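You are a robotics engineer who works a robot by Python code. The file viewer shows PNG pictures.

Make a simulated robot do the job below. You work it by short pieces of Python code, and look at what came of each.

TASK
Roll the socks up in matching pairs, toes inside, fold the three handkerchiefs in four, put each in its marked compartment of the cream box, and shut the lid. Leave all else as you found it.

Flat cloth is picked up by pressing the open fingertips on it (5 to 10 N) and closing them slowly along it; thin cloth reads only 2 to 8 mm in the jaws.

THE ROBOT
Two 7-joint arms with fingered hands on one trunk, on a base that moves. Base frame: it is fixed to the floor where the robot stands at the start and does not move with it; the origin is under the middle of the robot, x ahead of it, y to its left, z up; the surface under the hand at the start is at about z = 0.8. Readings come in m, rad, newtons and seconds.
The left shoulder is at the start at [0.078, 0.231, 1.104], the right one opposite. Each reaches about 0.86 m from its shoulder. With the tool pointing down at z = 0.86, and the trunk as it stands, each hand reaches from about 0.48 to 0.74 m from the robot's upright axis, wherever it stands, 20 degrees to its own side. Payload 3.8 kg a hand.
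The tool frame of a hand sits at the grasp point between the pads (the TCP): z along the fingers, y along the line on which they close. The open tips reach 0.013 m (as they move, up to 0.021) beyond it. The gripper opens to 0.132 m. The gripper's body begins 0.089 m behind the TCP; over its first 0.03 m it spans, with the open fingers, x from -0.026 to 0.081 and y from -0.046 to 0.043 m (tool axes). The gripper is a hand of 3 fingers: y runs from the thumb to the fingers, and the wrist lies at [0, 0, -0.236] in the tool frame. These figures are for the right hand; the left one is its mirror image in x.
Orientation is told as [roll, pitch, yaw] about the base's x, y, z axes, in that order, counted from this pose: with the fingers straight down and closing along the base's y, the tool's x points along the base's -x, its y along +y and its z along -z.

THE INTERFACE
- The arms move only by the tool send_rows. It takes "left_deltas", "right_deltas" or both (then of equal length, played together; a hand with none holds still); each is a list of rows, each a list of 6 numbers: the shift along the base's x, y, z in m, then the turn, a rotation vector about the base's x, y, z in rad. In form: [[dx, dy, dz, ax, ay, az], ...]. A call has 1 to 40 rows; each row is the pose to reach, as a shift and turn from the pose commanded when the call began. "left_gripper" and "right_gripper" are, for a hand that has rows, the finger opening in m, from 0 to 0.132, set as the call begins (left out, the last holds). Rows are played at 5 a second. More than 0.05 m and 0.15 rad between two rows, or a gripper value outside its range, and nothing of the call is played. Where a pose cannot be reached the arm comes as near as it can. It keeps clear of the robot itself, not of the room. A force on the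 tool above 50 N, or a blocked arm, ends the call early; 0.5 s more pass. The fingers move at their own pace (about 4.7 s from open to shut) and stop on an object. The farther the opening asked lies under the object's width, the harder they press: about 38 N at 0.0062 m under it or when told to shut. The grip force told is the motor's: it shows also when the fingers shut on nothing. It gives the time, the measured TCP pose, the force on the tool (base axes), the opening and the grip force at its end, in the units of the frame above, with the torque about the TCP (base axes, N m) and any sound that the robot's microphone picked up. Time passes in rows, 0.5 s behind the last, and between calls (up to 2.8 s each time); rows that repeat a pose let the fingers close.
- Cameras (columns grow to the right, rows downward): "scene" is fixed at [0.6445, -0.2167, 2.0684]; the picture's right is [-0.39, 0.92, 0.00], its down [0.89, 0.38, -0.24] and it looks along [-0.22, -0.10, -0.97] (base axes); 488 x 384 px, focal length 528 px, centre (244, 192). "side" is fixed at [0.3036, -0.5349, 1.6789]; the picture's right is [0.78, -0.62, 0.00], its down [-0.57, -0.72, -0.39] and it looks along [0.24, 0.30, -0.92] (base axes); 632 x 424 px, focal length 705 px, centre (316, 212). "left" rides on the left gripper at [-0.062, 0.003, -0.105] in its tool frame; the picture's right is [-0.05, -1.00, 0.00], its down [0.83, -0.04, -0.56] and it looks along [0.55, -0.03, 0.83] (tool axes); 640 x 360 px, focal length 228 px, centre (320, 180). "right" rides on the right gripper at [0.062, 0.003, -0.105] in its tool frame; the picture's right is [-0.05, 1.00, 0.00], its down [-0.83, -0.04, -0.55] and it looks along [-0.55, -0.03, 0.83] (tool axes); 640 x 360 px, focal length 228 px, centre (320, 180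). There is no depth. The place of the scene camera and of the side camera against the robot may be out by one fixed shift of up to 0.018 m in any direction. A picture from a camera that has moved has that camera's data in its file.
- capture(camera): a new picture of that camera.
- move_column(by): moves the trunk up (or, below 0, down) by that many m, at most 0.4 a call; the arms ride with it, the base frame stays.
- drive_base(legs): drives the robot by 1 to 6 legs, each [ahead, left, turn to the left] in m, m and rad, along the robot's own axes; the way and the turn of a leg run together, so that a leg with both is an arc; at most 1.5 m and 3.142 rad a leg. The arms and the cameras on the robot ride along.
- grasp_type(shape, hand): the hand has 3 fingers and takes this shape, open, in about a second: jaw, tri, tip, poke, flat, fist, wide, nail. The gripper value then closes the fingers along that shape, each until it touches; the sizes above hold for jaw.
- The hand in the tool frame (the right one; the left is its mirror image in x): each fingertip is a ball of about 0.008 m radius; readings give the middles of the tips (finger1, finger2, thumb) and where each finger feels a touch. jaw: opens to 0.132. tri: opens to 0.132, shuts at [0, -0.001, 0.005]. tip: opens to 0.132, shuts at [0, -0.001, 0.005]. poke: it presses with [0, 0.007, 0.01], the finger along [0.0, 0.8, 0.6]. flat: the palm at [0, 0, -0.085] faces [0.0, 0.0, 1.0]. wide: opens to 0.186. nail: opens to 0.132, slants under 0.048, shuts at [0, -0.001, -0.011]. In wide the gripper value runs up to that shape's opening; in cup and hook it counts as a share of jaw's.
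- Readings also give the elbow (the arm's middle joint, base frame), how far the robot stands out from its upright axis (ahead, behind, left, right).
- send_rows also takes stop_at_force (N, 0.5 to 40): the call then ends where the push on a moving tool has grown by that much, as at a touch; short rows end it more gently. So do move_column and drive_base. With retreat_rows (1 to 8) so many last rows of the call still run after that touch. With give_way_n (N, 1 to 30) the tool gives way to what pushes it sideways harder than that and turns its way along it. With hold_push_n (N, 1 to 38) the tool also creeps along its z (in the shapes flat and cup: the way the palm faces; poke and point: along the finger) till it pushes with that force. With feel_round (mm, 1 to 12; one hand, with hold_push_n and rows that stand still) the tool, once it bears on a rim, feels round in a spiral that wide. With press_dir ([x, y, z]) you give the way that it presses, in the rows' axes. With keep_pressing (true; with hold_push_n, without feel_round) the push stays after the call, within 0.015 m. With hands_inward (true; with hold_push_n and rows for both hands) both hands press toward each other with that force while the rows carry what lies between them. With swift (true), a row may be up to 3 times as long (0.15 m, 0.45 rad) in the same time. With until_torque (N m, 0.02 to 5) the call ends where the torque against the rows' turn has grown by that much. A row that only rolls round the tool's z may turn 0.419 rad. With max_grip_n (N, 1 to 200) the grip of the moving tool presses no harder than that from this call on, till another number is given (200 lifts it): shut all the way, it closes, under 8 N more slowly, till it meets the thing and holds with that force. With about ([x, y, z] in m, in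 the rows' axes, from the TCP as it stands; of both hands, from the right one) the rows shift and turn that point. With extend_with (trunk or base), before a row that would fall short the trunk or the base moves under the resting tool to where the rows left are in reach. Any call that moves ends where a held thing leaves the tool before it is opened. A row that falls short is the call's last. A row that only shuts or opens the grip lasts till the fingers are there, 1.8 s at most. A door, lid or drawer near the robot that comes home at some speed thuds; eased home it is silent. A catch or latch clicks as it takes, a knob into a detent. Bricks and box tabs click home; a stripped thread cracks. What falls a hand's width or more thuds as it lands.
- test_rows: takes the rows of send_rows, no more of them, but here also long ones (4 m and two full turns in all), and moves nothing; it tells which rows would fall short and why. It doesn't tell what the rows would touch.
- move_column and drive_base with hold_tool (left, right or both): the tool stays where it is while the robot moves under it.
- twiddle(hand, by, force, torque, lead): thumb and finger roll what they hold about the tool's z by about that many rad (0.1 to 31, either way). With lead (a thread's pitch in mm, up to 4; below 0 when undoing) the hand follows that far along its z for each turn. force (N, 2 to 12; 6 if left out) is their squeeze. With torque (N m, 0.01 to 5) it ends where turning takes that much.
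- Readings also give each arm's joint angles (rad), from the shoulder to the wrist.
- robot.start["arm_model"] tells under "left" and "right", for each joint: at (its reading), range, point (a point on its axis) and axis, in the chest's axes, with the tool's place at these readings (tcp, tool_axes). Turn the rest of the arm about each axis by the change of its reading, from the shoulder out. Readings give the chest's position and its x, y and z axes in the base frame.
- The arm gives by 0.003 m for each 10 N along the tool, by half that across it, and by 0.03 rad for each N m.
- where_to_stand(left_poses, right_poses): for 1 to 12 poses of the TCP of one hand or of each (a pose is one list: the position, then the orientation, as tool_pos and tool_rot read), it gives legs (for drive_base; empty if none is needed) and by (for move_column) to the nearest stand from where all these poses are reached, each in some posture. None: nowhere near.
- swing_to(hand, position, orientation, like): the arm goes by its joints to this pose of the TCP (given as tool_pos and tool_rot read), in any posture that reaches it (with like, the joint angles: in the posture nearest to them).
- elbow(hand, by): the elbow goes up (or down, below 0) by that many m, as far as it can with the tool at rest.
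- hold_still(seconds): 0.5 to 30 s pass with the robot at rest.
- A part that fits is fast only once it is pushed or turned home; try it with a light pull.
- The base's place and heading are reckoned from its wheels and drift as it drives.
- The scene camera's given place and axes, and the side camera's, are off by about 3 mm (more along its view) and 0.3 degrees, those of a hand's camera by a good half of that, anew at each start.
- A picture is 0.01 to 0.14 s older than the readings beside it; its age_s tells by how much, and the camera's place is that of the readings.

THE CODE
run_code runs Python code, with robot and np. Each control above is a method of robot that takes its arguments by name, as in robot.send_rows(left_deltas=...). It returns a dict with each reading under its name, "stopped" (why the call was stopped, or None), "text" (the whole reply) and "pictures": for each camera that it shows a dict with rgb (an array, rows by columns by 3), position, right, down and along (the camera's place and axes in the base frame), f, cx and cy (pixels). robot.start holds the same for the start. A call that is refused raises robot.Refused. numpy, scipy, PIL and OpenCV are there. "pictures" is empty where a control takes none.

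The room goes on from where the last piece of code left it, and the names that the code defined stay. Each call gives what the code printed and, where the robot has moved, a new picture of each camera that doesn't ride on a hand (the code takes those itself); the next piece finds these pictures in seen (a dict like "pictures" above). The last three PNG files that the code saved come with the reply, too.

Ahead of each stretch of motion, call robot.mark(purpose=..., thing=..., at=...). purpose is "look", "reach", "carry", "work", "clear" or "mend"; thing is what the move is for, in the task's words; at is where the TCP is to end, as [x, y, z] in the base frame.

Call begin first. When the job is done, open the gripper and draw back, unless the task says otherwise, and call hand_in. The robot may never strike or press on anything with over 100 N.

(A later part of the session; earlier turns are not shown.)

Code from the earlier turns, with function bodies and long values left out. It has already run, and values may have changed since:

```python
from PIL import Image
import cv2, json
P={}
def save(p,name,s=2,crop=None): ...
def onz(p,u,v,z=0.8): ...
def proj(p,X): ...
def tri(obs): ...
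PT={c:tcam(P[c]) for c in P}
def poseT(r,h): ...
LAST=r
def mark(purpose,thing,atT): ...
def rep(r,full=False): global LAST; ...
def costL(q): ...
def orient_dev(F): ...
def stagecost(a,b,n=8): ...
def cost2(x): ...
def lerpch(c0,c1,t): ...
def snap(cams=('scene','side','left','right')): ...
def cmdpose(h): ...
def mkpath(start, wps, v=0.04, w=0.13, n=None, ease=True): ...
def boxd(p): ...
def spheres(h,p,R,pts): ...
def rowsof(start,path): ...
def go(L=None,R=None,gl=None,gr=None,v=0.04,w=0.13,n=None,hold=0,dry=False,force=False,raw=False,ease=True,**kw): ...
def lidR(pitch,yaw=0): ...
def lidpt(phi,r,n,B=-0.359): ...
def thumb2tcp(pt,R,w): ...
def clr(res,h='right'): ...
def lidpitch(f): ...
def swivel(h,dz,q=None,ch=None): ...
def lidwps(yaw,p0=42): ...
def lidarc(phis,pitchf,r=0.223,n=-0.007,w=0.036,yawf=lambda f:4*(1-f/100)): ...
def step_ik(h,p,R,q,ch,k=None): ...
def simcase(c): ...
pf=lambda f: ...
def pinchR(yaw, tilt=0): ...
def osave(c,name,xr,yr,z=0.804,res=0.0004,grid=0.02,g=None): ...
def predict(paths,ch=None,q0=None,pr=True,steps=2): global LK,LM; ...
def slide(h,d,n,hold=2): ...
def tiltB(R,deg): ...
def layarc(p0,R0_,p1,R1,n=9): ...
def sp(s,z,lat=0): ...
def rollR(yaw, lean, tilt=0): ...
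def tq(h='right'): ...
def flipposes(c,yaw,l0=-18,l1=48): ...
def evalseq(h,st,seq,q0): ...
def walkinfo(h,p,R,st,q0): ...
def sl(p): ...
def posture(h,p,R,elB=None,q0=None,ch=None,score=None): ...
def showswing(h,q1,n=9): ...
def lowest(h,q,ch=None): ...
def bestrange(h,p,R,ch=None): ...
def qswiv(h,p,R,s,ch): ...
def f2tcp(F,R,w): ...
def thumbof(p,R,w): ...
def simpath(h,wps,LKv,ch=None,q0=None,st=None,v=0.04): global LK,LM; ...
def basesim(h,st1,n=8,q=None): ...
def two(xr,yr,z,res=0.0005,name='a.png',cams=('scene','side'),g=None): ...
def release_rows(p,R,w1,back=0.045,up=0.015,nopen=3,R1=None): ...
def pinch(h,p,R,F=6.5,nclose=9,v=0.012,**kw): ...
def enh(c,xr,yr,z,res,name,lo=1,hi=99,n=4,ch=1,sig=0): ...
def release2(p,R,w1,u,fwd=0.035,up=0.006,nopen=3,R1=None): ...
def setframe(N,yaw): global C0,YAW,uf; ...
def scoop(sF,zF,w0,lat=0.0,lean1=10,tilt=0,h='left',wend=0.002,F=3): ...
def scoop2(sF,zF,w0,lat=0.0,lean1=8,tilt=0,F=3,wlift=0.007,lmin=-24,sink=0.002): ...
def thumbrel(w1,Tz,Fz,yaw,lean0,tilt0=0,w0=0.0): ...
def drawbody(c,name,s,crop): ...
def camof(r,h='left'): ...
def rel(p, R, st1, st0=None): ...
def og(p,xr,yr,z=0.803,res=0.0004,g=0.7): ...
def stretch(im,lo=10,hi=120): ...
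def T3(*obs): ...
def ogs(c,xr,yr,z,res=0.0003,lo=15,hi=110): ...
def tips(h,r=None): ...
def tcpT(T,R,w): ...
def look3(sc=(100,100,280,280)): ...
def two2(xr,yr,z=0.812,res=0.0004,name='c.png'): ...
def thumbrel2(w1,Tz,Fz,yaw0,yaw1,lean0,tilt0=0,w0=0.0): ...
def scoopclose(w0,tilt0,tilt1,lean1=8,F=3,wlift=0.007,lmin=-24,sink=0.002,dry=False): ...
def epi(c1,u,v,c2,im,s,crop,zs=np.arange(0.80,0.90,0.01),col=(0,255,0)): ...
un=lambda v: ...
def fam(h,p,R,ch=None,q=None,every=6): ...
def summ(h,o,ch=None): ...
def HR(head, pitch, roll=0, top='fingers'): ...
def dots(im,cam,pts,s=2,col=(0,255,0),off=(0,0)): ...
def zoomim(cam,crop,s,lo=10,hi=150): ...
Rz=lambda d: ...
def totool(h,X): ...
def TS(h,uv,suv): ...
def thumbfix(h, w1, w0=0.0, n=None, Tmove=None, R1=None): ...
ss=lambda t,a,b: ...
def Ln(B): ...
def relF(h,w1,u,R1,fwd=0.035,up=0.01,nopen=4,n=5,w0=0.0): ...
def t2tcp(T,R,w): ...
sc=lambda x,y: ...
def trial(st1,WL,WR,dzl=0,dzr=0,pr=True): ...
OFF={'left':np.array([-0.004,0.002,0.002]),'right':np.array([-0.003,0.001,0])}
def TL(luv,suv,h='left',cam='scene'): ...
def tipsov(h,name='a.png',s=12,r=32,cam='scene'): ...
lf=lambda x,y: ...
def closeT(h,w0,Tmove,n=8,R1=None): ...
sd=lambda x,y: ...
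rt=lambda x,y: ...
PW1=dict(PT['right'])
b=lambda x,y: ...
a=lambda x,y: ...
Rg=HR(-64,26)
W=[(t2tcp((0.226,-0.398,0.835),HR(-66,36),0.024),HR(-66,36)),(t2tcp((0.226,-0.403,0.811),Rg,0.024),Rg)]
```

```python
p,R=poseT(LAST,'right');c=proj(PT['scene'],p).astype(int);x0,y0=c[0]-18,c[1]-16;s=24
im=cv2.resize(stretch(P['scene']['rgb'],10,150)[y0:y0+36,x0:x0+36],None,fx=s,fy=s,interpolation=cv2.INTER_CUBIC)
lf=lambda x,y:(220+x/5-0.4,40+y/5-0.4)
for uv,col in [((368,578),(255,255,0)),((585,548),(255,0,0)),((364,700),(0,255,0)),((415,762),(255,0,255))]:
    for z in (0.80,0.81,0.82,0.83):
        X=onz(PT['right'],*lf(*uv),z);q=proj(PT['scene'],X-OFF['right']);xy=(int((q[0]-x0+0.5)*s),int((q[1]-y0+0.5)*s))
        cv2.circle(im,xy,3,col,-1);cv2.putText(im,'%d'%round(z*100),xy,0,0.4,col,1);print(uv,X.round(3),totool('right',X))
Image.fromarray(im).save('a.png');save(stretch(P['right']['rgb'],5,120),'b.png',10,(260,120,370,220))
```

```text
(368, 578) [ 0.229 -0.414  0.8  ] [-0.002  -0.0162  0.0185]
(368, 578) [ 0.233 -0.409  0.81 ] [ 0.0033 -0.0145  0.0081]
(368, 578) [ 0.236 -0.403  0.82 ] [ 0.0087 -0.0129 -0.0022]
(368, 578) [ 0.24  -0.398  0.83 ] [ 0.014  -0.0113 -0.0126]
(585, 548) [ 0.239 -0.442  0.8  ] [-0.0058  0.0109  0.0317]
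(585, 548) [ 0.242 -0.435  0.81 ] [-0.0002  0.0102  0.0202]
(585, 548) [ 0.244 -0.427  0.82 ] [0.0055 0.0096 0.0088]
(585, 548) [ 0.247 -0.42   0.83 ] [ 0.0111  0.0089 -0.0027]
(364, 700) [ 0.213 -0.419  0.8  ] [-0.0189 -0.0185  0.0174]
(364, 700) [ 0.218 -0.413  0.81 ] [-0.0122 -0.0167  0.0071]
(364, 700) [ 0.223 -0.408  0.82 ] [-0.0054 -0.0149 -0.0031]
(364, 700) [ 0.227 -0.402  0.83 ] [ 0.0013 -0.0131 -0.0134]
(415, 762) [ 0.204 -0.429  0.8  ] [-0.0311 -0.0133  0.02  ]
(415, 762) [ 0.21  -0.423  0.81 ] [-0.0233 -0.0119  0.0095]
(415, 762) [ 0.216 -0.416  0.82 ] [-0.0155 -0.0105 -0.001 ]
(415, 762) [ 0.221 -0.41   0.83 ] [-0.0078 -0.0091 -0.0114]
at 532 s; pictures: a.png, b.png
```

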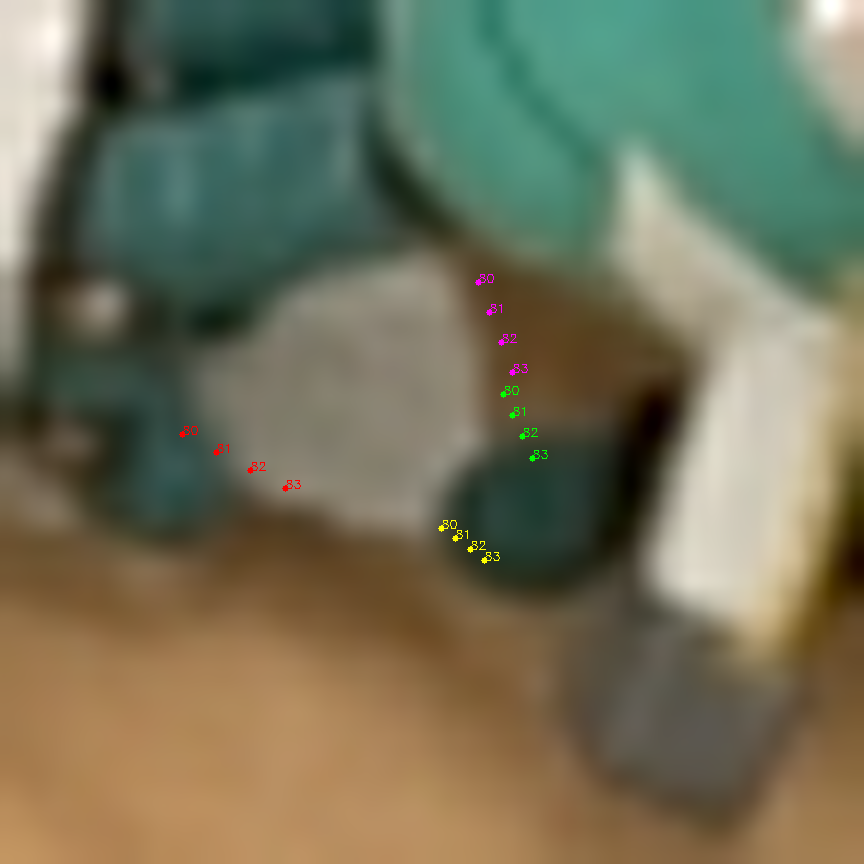

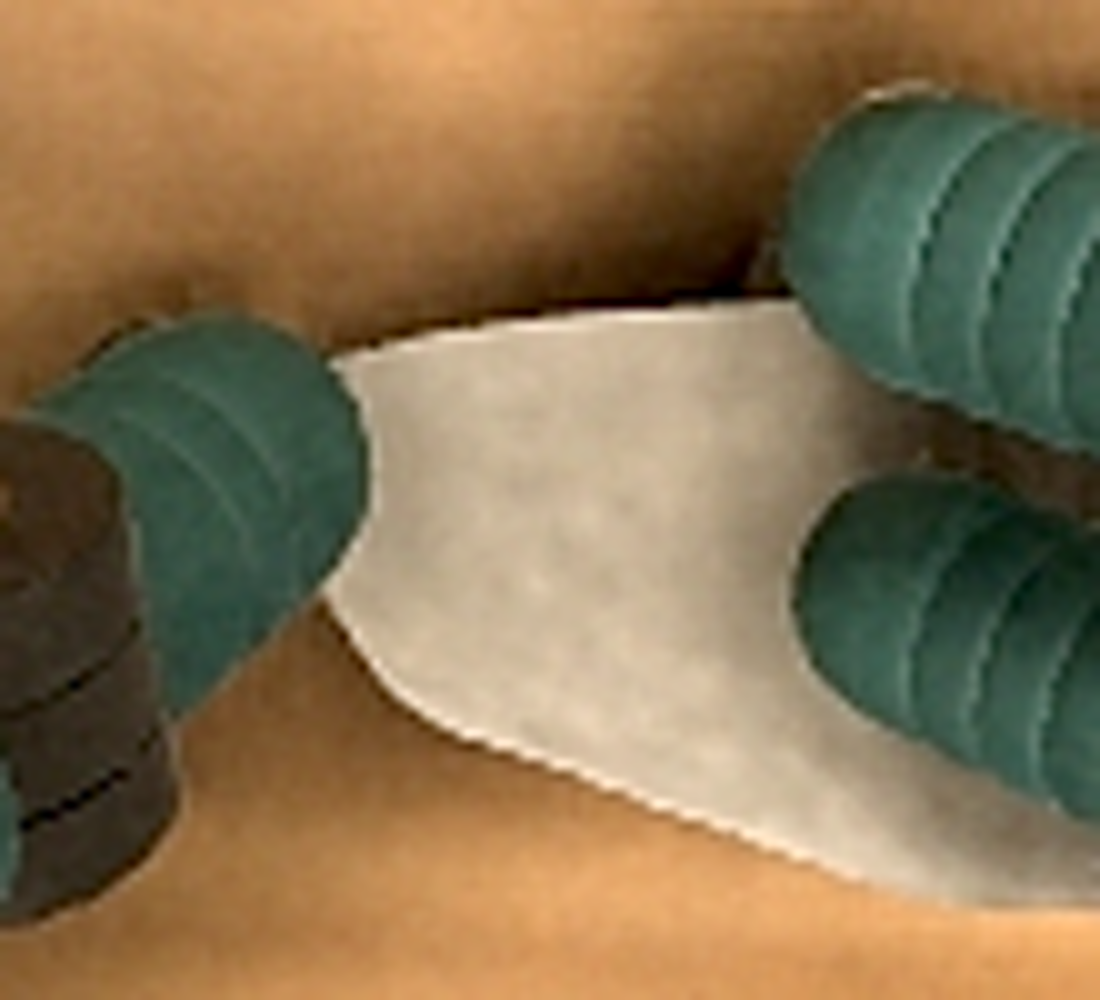

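```python
Rg=HR(-64,4)
res=go(R=[(t2tcp((0.218,-0.405,0.809),Rg,0.024),Rg)],v=0.012,w=0.09,dry=True);print(summ('right',res['right']))
Rg=HR(-64,12)
res=go(R=[(t2tcp((0.218,-0.405,0.809),Rg,0.024),Rg)],v=0.012,w=0.09,dry=True);print(summ('right',res['right']))
```

```text
pred right 6 rows; err 0.000 wallL 0.550 wallR 0.141 back 0.596 table 0.074 box 0.220 atlim [np.int64(6)] el [-0.013 -0.26   0.935] q [ 0.83 -0.19  0.84  1.74 -0.65 -1.99  0.47]
   alt right elbow B range -0.281 -0.257 end [-0.011 -0.257  0.937] ok True
err 0.0001 elB -0.297..-0.260 sw -32 q2min -0.19 q4 1.74..1.84 q6 -1.99..-1.90 q7 0.47..0.77 qend [ 0.83 -0.19  0.84  1.74 -0.65 -1.99  0.47]
 pred right 4 rows; err 0.000 wallL 0.574 wallR 0.156 back 0.603 table 0.074 box 0.227 atlim [np.int64(6)] el [-0.041 -0.284  0.908] q [ 0.68 -0.13  0.58  1.81 -0.56 -1.99  0.64]
   alt right elbow B range -0.281 -0.264 end [-0.037 -0.264  0.916] ok True
err 0.0001 elB -0.296..-0.284 sw -20 q2min -0.13 q4 1.81..1.84 q6 -1.99..-1.90 q7 0.64..0.77 qend [ 0.68 -0.13  0.58  1.81 -0.56 -1.99  0.64]
at 532 s; pictures: scene, side
```

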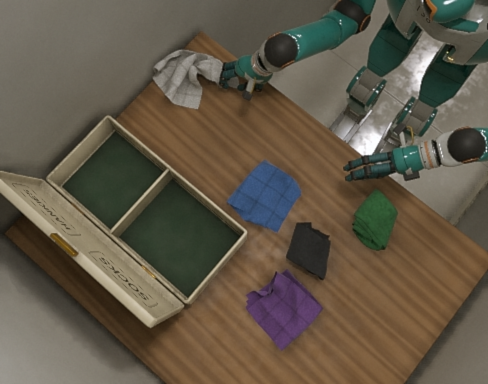

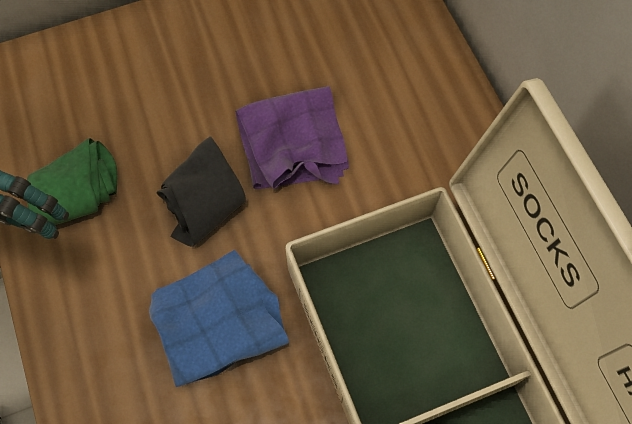

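```python
Rg=HR(-64,5)
r=go(R=[(t2tcp((0.219,-0.405,0.8085),Rg,0.024),Rg)],v=0.012,w=0.09)
r=go(R=[],n=2,hold_push_n=6,max_grip_n=15,force=True);print('tq',tq('right'),tips('right'))
snap(['right']);save(stretch(P['right']['rgb'],10,170),'a.png',5,(220,40,440,230))
```

```text
pred right 6 rows; err 0.000 wallL 0.553 wallR 0.143 back 0.596 table 0.074 box 0.219 atlim [np.int64(6)] el [-0.016 -0.263  0.931] q [ 0.81 -0.18  0.81  1.74 -0.63 -1.99  0.5 ]
   alt right elbow B range -0.281 -0.257 end [-0.014 -0.257  0.935] ok True
t 533.9 stand [-0.25  -0.114  5.555] stopped: None
  L p [ 0.275  -0.0394  0.9404] z [ 0.66 -0.58 -0.47] y [ 0.35 -0.31  0.88] w 0.0303 gf 0.1 F [-0.4 -0.2  0.1] el [-0.106  0.239  0.912] q [ 0.57  0.39 -0.35  1.96  0.71 -1.06 -0.1 ]
  R p [ 0.2277 -0.4236  0.8141] z [ 0.04 -0.07 -1.  ] y [ 0.44 -0.9   0.08] w 0.0235 gf 0.0 F [-0.7  0.5 -0.1] el [-0.019 -0.273  0.925] q [ 0.78 -0.15  0.76  1.75 -0.57 -2.01  0.53]
   > right joints allow a turn about the tool's z of: [2.793, -3.491]
   > stops so far: 2
 pred right 2 rows; err 0.000 wallL 0.553 wallR 0.142 back 0.597 table 0.075 box 0.220 atlim [np.int64(6)] el [-0.016 -0.263  0.93 ] q [ 0.81 -0.18  0.81  1.75 -0.63 -1.99  0.49]
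   alt right elbow B range -0.257 -0.248 end [-0.011 -0.248  0.94 ] ok True
t 534.6 stand [-0.25  -0.114  5.555] stopped: None
  L p [ 0.2748 -0.0393  0.9404] z [ 0.66 -0.58 -0.47] y [ 0.35 -0.31  0.88] w 0.0303 gf 0.0 F [-0.3  0.   0.1] el [-0.106  0.239  0.912] q [ 0.57  0.39 -0.35  1.96  0.71 -1.06 -0.1 ]
  R p [ 0.2277 -0.4235  0.8108] z [ 0.04 -0.07 -1.  ] y [ 0.44 -0.9   0.08] w 0.0238 gf 0.1 F [-1.1  0.7  3.3] el [-0.021 -0.274  0.924] q [ 0.78 -0.15  0.76  1.74 -0.57 -2.    0.53]
   > left_mean force: [-0.32, 0.04, 0.05]
   > right_mean force: [-0.53, 0.76, 0.98]
   > right_touch: [-, -, [-0.0055, -0.0229, 0.0136]]
   > right joints allow a turn about the tool's z of: [2.793, -3.491]
   > stops so far: 2
tq [-0.062  0.011 -0.01 ] ['right_fingertips: [[0.0123, 0.019, 0.0048], [-0.0117, 0.02, 0.0048], [0.0002, -0.0202, 0.0035]]', 'right_touch: [-, -, [-0.0055, -0.0229, 0.0136]]']
at 535 s; pictures: scene, side, a.png
```

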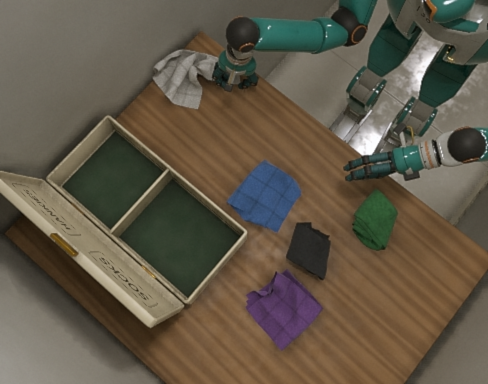

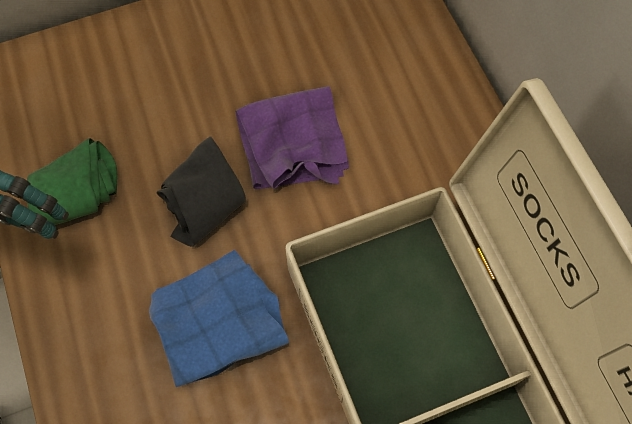

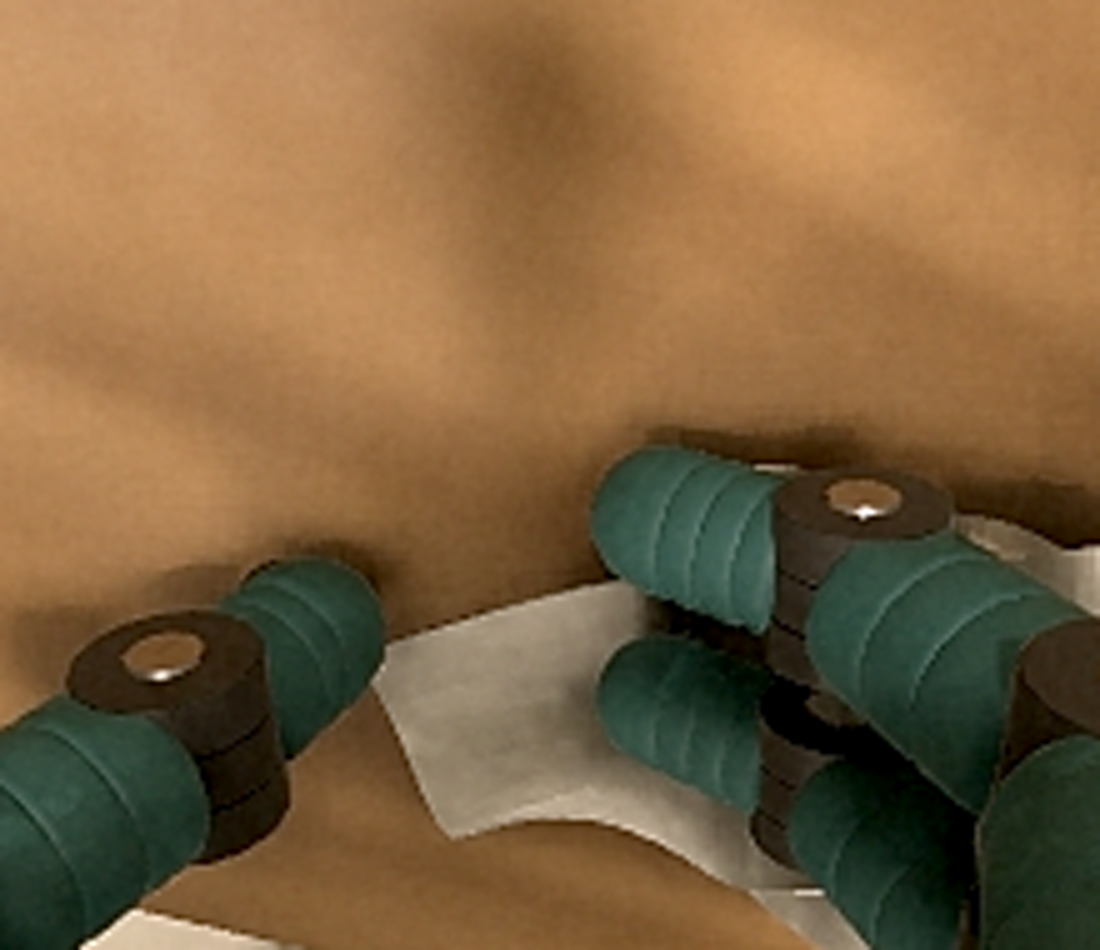

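```python
for z in (0.798,0.805,0.812,0.82):
    a_=onz(PT['right'],*lf(362,650),z);b_=onz(PT['right'],*lf(455,838),z);c_=onz(PT['right'],*lf(610,582),z);d_=onz(PT['right'],*lf(570,818),z)
    print(z,a_.round(3),b_.round(3),round(np.linalg.norm(a_-b_),4),c_.round(3),d_.round(3),totool('right',a_))
snap();save(stretch(P['scene']['rgb'],15,150),'b.png',12,(175,40,265,110));save(stretch(P['right']['rgb'],5,150),'a.png',2)
```

```text
0.798 [ 0.214 -0.413  0.798] [ 0.19  -0.434  0.798] 0.0315 [ 0.232 -0.437  0.798] [ 0.199 -0.447  0.798] [-0.008  -0.0167  0.0114]
0.805 [ 0.218 -0.412  0.805] [ 0.196 -0.432  0.805] 0.0296 [ 0.235 -0.434  0.805] [ 0.203 -0.444  0.805] [-0.0039 -0.0155  0.0045]
0.812 [ 0.222 -0.41   0.812] [ 0.201 -0.429  0.812] 0.0278 [ 0.238 -0.432  0.812] [ 0.208 -0.441  0.812] [ 0.0002 -0.0143 -0.0024]
0.82 [ 0.226 -0.409  0.82 ] [ 0.207 -0.426  0.82 ] 0.0256 [ 0.241 -0.429  0.82 ] [ 0.214 -0.437  0.82 ] [ 0.0049 -0.0129 -0.0103]
at 535 s; pictures: b.png, a.png
```

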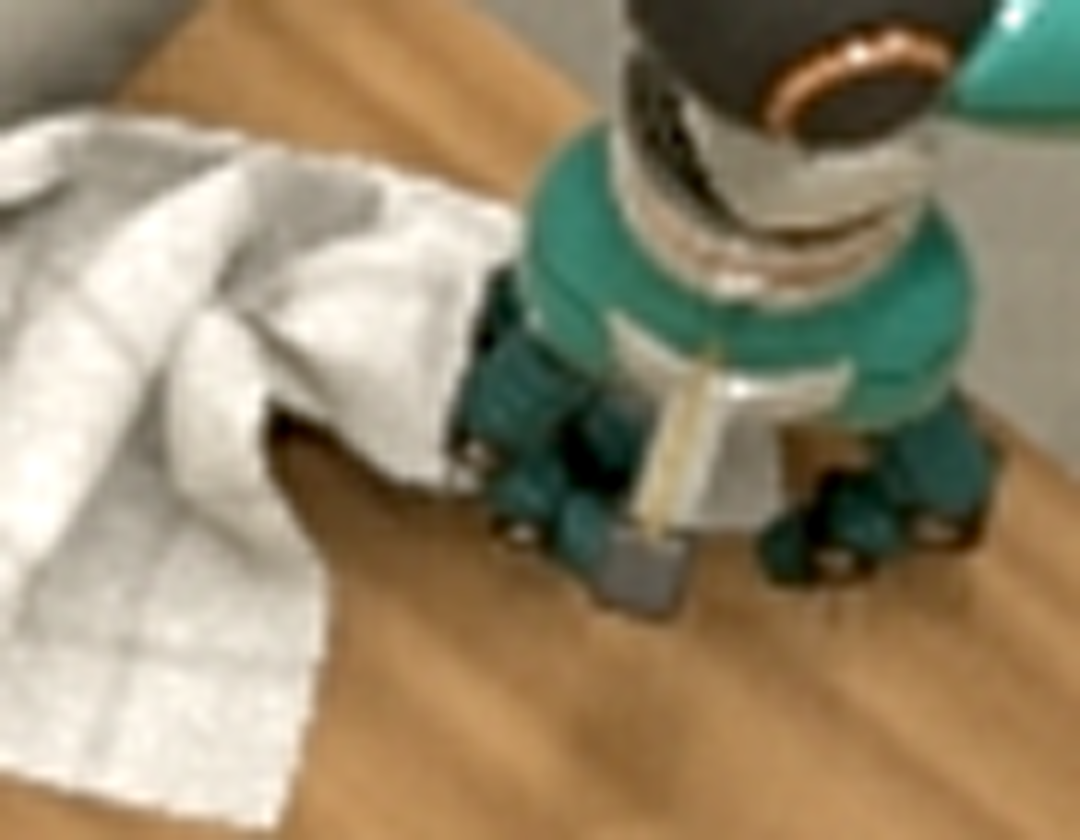

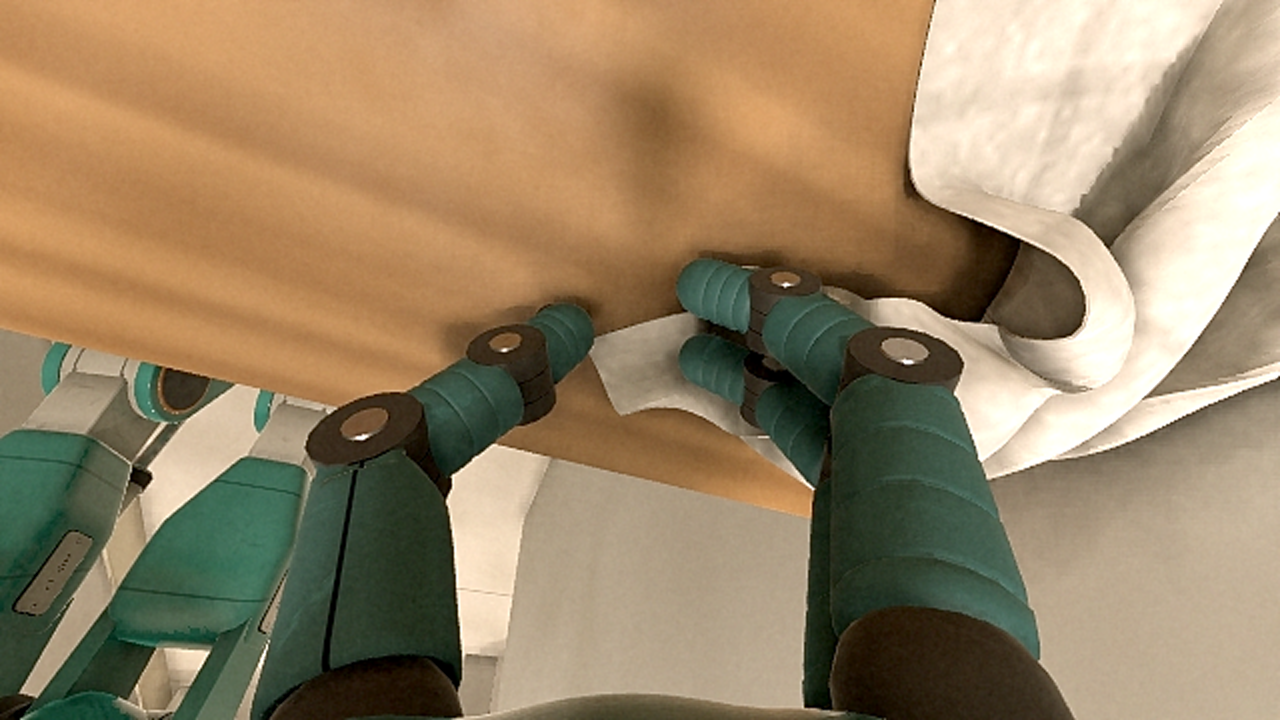

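```python
Rg=HR(-104,0);T=np.array([0.333,-0.459,0.83])
W=[((0.235,-0.42,0.85),HR(-68,14)),((0.29,-0.45,0.87),HR(-88,10)),(t2tcp(T,Rg,0.042),Rg)]
mark('reach','white handkerchief',t2tcp(T-[0,0,0.022],Rg,0.042))
r=go(R=W,gr=0.042,v=0.03)
snap();Image.fromarray(ogs('right',(0.26,0.40),(-0.57,-0.41),0.799,0.0002,10,170)).save('a.png');tipsov('right','b.png')
```

```text
pred right 8 rows; err 0.000 wallL 0.542 wallR 0.062 back 0.489 table 0.083 box 0.122 atlim [np.int64(6)] el [ 0.077 -0.331  1.016] q [ 1.13  0.13  1.08  1.14 -0.67 -1.83  1.19]
   alt right elbow B range -0.308 -0.236 end [ 0.089 -0.308  1.041] ok True
t 536.7 stand [-0.25  -0.114  5.613] stopped: None
  L p [ 0.2751 -0.0396  0.9401] z [ 0.66 -0.58 -0.47] y [ 0.35 -0.31  0.88] w 0.0303 gf 0.1 F [-0.6 -0.2 -0.1] el [-0.106  0.239  0.912] q [ 0.56  0.39 -0.35  1.96  0.71 -1.06 -0.1 ]
  R p [ 0.3258 -0.4873  0.8349] z [-0.01  0.   -1.  ] y [-0.24 -0.97 -0.  ] w 0.0422 gf 0.0 F [-0.5  0.6 -0.1] el [ 0.084 -0.319  1.029] q [ 1.19  0.11  1.2   1.13 -0.79 -1.79  1.14]
   > right joints allow a turn about the tool's z of: [1.92, -4.887]
   > stops so far: 2
at 537 s; pictures: scene, side, a.png, b.png
```

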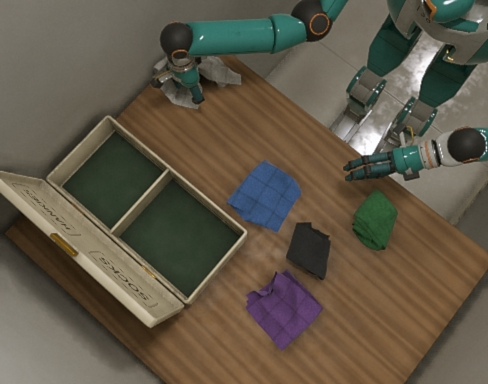

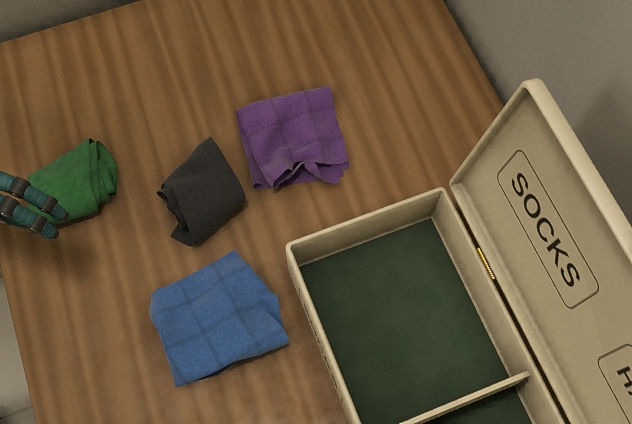

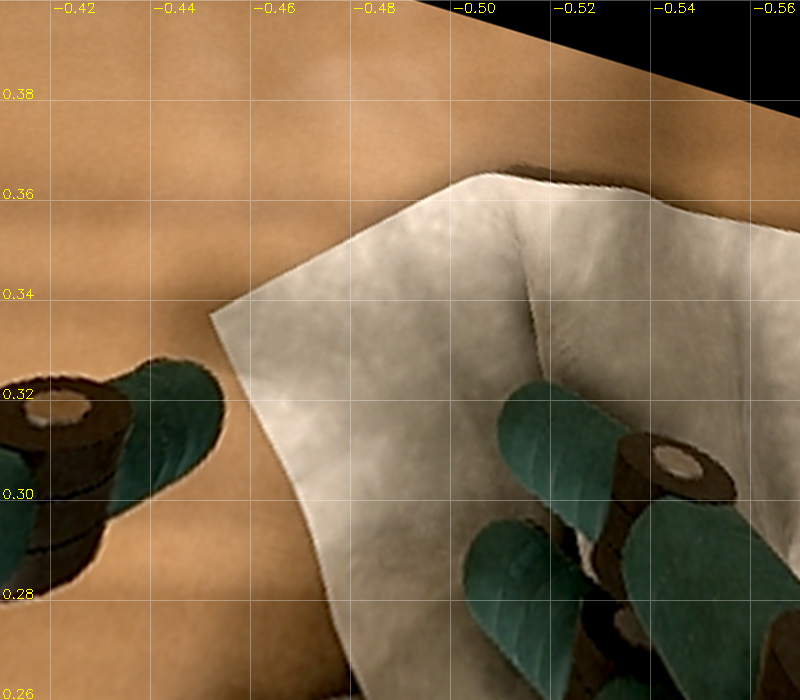

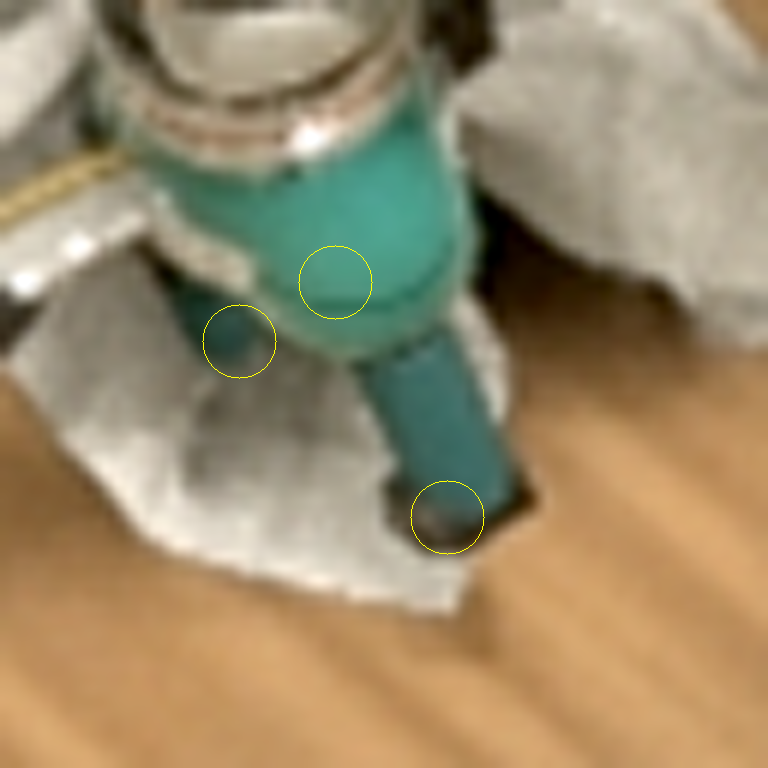

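```python
Rg=HR(-106,0)
r=go(R=[(t2tcp((0.3355,-0.456,0.822),Rg,0.036),Rg),(t2tcp((0.3355,-0.457,0.8085),Rg,0.036),Rg)],gr=0.036,v=0.012)
r=go(R=[],n=3,hold_push_n=7,max_grip_n=15,force=True);print('tq',tq('right'),tips('right'))
snap(['right']);save(stretch(P['right']['rgb'],10,170),'a.png',4,(200,20,480,250))
```

```text
pred right 3 rows; err 0.000 wallL 0.607 wallR 0.066 back 0.487 table 0.073 box 0.113 atlim [] el [ 0.08  -0.319  1.022] q [ 1.17  0.1   1.21  1.1  -0.78 -1.73  1.2 ]
t 537.7 stand [-0.25  -0.114  5.555] stopped: None
  L p [ 0.2751 -0.0395  0.9401] z [ 0.66 -0.58 -0.47] y [ 0.35 -0.31  0.88] w 0.0303 gf 0.0 F [-0.5 -0.4 -0.2] el [-0.106  0.239  0.912] q [ 0.56  0.39 -0.35  1.96  0.71 -1.06 -0.1 ]
  R p [ 0.3275 -0.4826  0.8133] z [-0. -0. -1.] y [-0.27 -0.96  0.  ] w 0.0347 gf 0.0 F [-0.2  0.4  0. ] el [ 0.079 -0.318  1.021] q [ 1.17  0.09  1.2   1.1  -0.78 -1.74  1.19]
   > right joints allow a turn about the tool's z of: [1.92, -5.061]
   > stops so far: 2
 pred right 3 rows; err 0.000 wallL 0.609 wallR 0.068 back 0.487 table 0.074 box 0.112 atlim [] el [ 0.08  -0.319  1.022] q [ 1.17  0.1   1.2   1.09 -0.78 -1.73  1.2 ]
t 538.8 stand [-0.25  -0.114  5.555] stopped: None
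  L p [ 0.2747 -0.0393  0.9398] z [ 0.66 -0.58 -0.47] y [ 0.35 -0.31  0.88] w 0.0303 gf 0.1 F [-0.6 -0.2 -0.2] el [-0.106  0.239  0.912] q [ 0.56  0.39 -0.35  1.96  0.71 -1.06 -0.11]
  R p [ 0.3285 -0.4833  0.8073] z [ 0.   -0.01 -1.  ] y [-0.27 -0.96  0.01] w 0.0377 gf 0.1 F [-1.7  0.5  6. ] el [ 0.078 -0.32   1.02 ] q [ 1.16  0.1   1.2   1.08 -0.78 -1.72  1.2 ]
   > left_mean force: [-0.56, 0.02, -0.17]
   > right_mean force: [-0.7, 0.57, 2.31]
   > right joints allow a turn about the tool's z of: [1.92, -5.061]
   > stops so far: 2
tq [-0.132  0.073  0.01 ] ['right_fingertips: [[0.0123, 0.0256, 0.0045], [-0.0123, 0.0248, 0.0045], [0.0004, -0.0276, 0.0042]]']
at 539 s; pictures: scene, side, a.png
```

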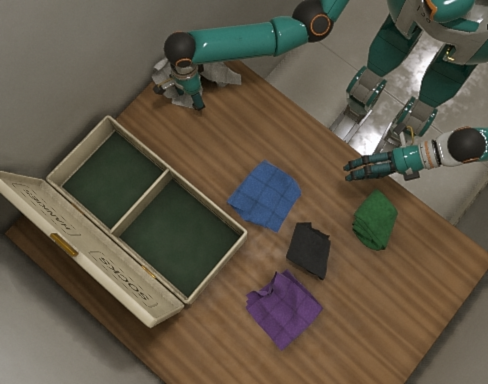

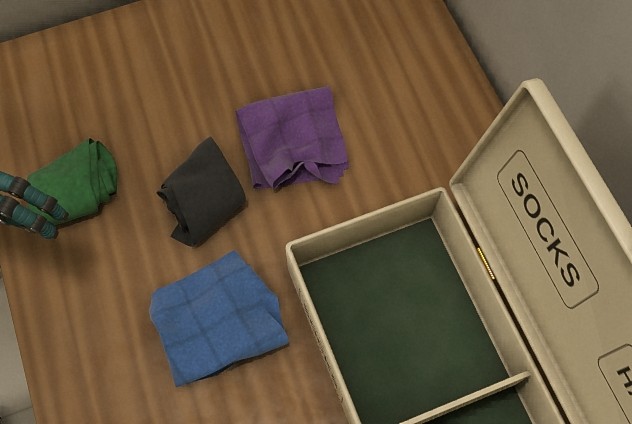

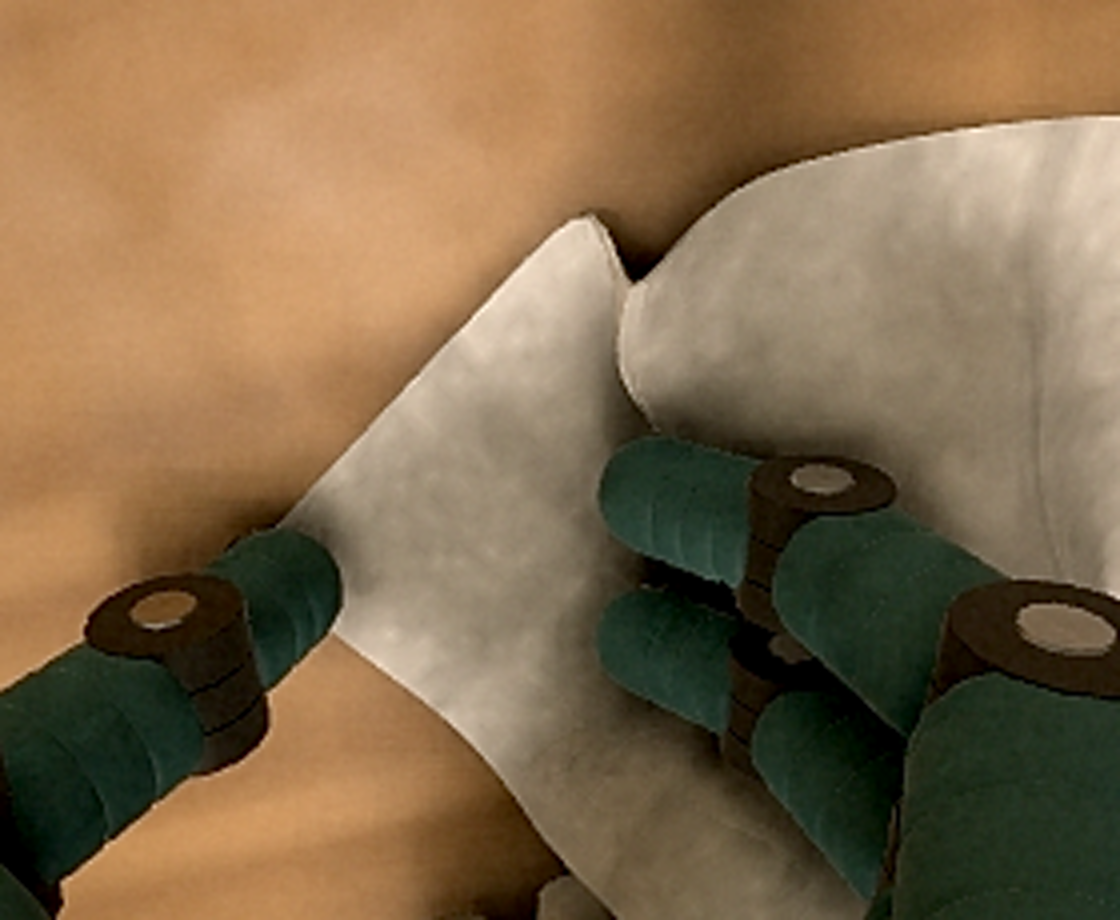

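```python
import inspect
snap()
save(P['scene'],'a.png',2);save(P['side'],'b.png',2);save(P['right'],'c.png',2)
print(LAST['text'])
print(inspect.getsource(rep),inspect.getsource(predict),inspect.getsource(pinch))
```

```text
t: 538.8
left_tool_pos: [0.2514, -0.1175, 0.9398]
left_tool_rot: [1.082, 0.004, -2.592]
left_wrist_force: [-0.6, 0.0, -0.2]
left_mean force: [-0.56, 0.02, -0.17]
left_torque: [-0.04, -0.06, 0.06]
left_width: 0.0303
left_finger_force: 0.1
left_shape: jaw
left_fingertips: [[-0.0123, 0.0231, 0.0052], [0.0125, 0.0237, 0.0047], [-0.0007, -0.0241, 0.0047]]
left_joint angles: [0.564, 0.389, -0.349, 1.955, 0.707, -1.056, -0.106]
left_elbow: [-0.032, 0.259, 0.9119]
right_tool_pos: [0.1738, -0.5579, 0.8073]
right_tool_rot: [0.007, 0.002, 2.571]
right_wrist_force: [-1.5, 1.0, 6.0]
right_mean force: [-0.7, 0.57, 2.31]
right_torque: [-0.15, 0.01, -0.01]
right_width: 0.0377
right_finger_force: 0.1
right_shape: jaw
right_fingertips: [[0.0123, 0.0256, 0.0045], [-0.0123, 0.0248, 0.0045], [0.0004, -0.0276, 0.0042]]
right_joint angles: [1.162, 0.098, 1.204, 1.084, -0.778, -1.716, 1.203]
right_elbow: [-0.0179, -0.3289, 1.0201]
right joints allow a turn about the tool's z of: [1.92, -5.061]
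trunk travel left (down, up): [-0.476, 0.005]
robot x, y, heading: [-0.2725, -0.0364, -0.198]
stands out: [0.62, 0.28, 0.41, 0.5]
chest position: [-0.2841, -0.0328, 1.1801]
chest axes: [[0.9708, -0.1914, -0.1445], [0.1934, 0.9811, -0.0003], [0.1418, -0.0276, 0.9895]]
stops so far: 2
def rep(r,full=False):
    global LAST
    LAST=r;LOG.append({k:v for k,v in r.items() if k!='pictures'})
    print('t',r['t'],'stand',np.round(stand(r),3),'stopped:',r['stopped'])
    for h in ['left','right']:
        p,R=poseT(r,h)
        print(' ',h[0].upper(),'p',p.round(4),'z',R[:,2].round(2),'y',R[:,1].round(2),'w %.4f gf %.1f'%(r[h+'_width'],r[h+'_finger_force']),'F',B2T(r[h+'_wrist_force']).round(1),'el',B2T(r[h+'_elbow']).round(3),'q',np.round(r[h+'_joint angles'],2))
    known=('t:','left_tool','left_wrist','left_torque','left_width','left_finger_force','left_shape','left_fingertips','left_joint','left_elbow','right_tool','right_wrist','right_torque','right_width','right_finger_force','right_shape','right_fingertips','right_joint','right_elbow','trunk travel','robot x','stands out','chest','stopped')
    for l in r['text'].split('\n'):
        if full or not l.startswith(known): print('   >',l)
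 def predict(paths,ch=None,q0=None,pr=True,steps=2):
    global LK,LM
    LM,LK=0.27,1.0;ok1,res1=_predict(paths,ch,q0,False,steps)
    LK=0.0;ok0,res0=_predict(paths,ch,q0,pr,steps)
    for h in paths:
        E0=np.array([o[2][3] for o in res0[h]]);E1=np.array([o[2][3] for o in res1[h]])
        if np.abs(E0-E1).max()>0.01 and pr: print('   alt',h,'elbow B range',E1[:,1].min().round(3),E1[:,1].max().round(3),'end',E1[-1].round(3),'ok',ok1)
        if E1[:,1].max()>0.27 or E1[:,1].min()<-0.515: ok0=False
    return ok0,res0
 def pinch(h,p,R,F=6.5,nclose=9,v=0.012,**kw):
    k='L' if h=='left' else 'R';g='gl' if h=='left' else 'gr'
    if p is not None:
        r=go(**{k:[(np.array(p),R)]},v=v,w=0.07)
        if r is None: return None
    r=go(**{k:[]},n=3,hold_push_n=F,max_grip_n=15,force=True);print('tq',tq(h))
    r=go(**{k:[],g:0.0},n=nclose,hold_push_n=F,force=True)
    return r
at 539 s; pictures: a.png, b.png, c.png
```

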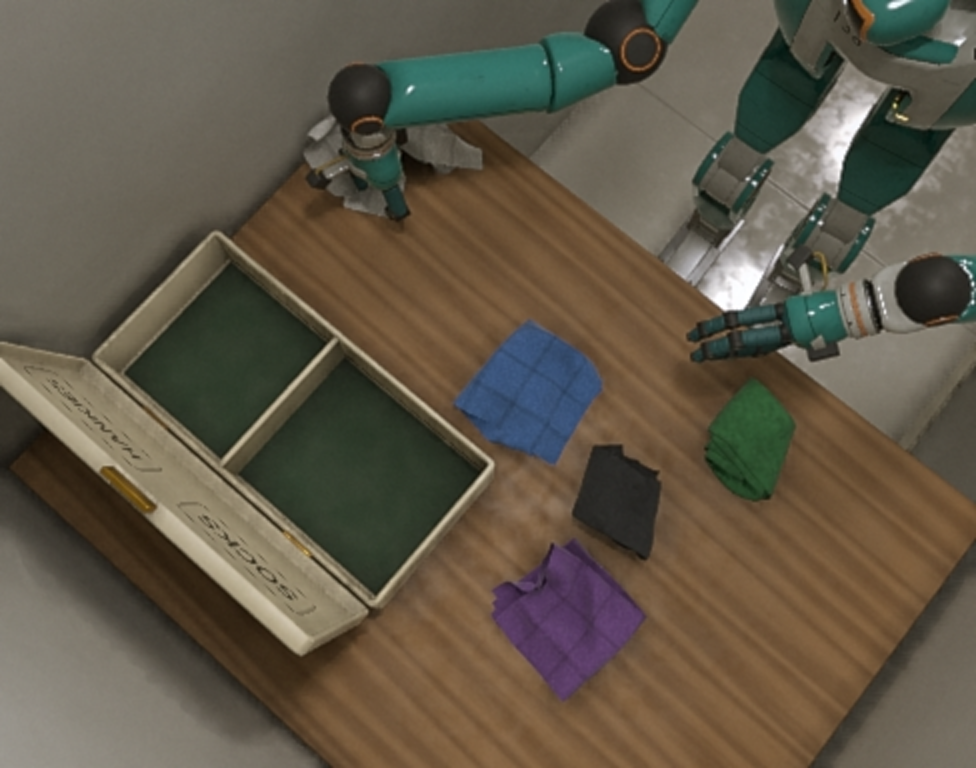

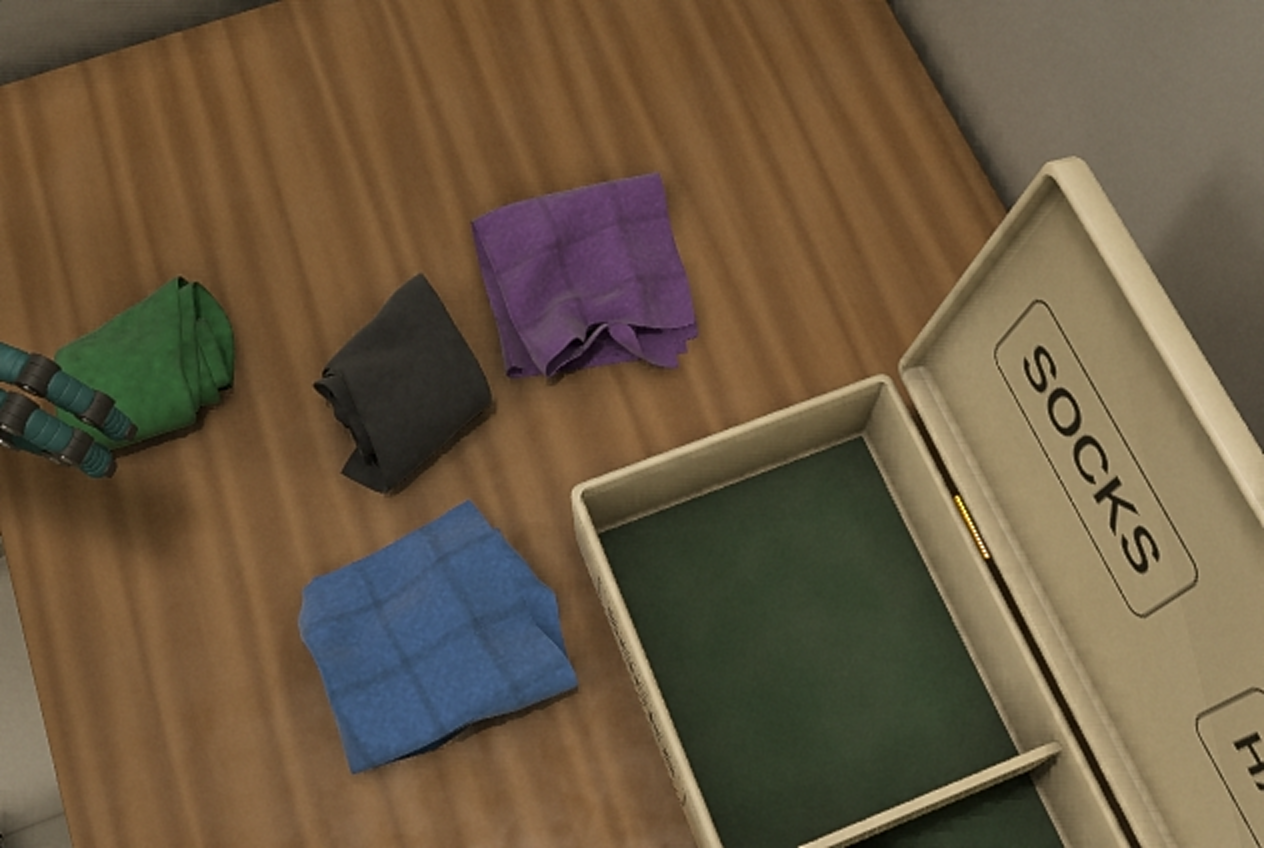

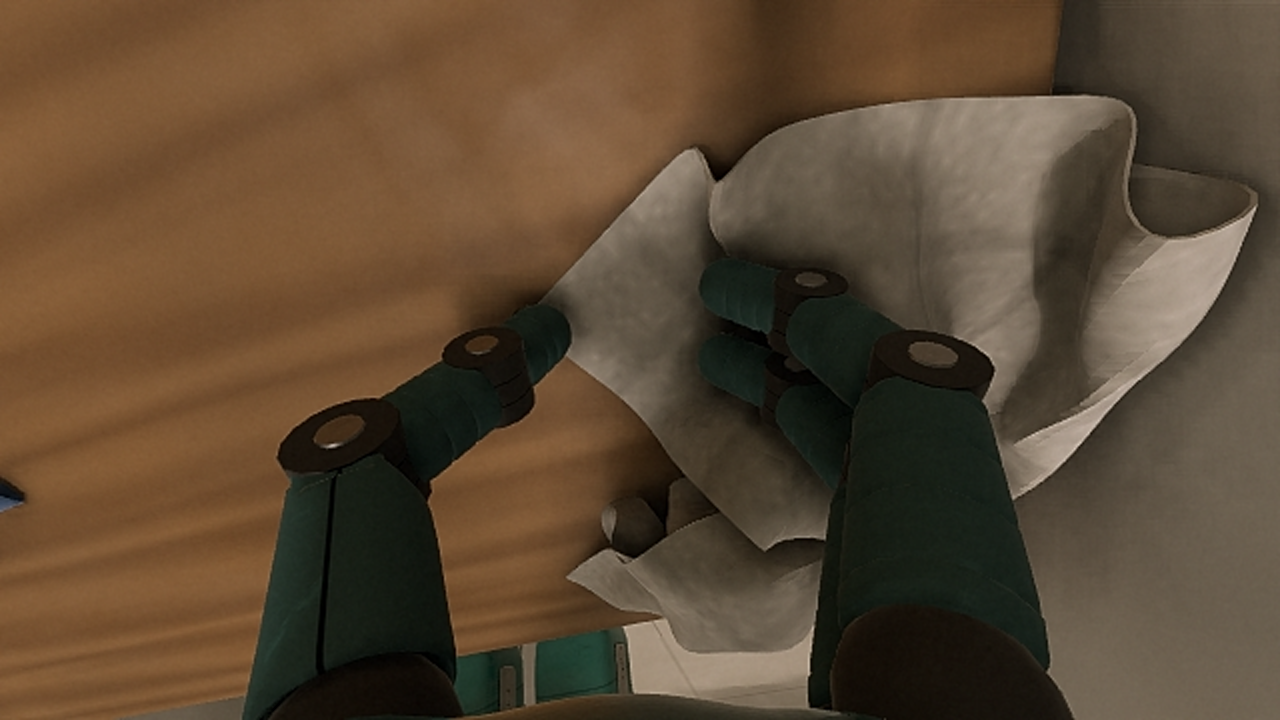

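```python
p,R=cmdpose('right');print(p,R.round(2))
mark('reach','white handkerchief corner',p)
r=go(R=[(p,HR(-106,2))],n=2,hold_push_n=7,force=True);print(tq(),tips('right'))
r=go(R=[],gr=0.0,n=9,hold_push_n=7,max_grip_n=15,force=True);print(tq(),tips('right'))
snap();save(P['right'],'c.png',2)
```

```text
[ 0.32791652 -0.48303605  0.80401308] [[ 0.96 -0.27  0.  ]
 [-0.27 -0.96 -0.01]
 [ 0.    0.01 -1.  ]]
 pred right 2 rows; err 0.000 wallL 0.607 wallR 0.072 back 0.487 table 0.065 box 0.110 atlim [] el [ 0.077 -0.317  1.019] q [ 1.16  0.09  1.19  1.08 -0.79 -1.7   1.22]
t 539.4 stand [-0.25  -0.114  5.613] stopped: None
  L p [ 0.2746 -0.0392  0.9395] z [ 0.66 -0.59 -0.47] y [ 0.35 -0.31  0.88] w 0.0303 gf 0.1 F [-0.6  0.1 -0.2] el [-0.107  0.238  0.912] q [ 0.56  0.39 -0.35  1.96  0.71 -1.06 -0.11]
  R p [ 0.3287 -0.4828  0.808 ] z [-0.   -0.02 -1.  ] y [-0.27 -0.96  0.02] w 0.0354 gf 0.1 F [-1.1  1.1  6.4] el [ 0.079 -0.318  1.02 ] q [ 1.16  0.09  1.2   1.08 -0.79 -1.71  1.21]
   > right_touch: [-, -, [-0.0046, -0.0304, 0.0139]]
   > right joints allow a turn about the tool's z of: [1.92, -5.061]
   > stops so far: 2
[0.032 0.05  0.011] ['right_fingertips: [[0.0119, 0.0259, 0.0059], [-0.0118, 0.0259, 0.0053], [0.0004, -0.0276, 0.0042]]', 'right_touch: [-, -, [-0.0046, -0.0304, 0.0139]]']
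 pred right 9 rows; err 0.000 wallL 0.608 wallR 0.072 back 0.487 table 0.066 box 0.110 atlim [] el [ 0.077 -0.318  1.019] q [ 1.16  0.09  1.2   1.08 -0.79 -1.7   1.21]
t 543.6 stand [-0.25  -0.114  5.555] stopped: None
  L p [ 0.2748 -0.0395  0.9402] z [ 0.66 -0.58 -0.47] y [ 0.35 -0.31  0.88] w 0.0303 gf 0.0 F [-0.6 -0.1  0. ] el [-0.106  0.239  0.912] q [ 0.56  0.39 -0.35  1.96  0.71 -1.06 -0.1 ]
  R p [ 0.3285 -0.4835  0.8077] z [-0.01 -0.03 -1.  ] y [-0.28 -0.96  0.03] w 0.0000 gf 14.4 F [-0.4  0.3  6.6] el [ 0.079 -0.318  1.02 ] q [ 1.16  0.09  1.19  1.08 -0.8  -1.71  1.22]
   > left_mean force: [-0.54, 0.18, -0.02]
   > right_mean force: [-0.23, 0.49, 6.05]
   > right joints allow a turn about the tool's z of: [1.92, -5.061]
   > stops so far: 2
[-0.076  0.121  0.004] ['right_fingertips: [[0.0118, -0.0022, 0.0035], [-0.0123, -0.002, 0.0042], [-0.0004, -0.0018, 0.002]]']
at 544 s; pictures: scene, side, c.png
```

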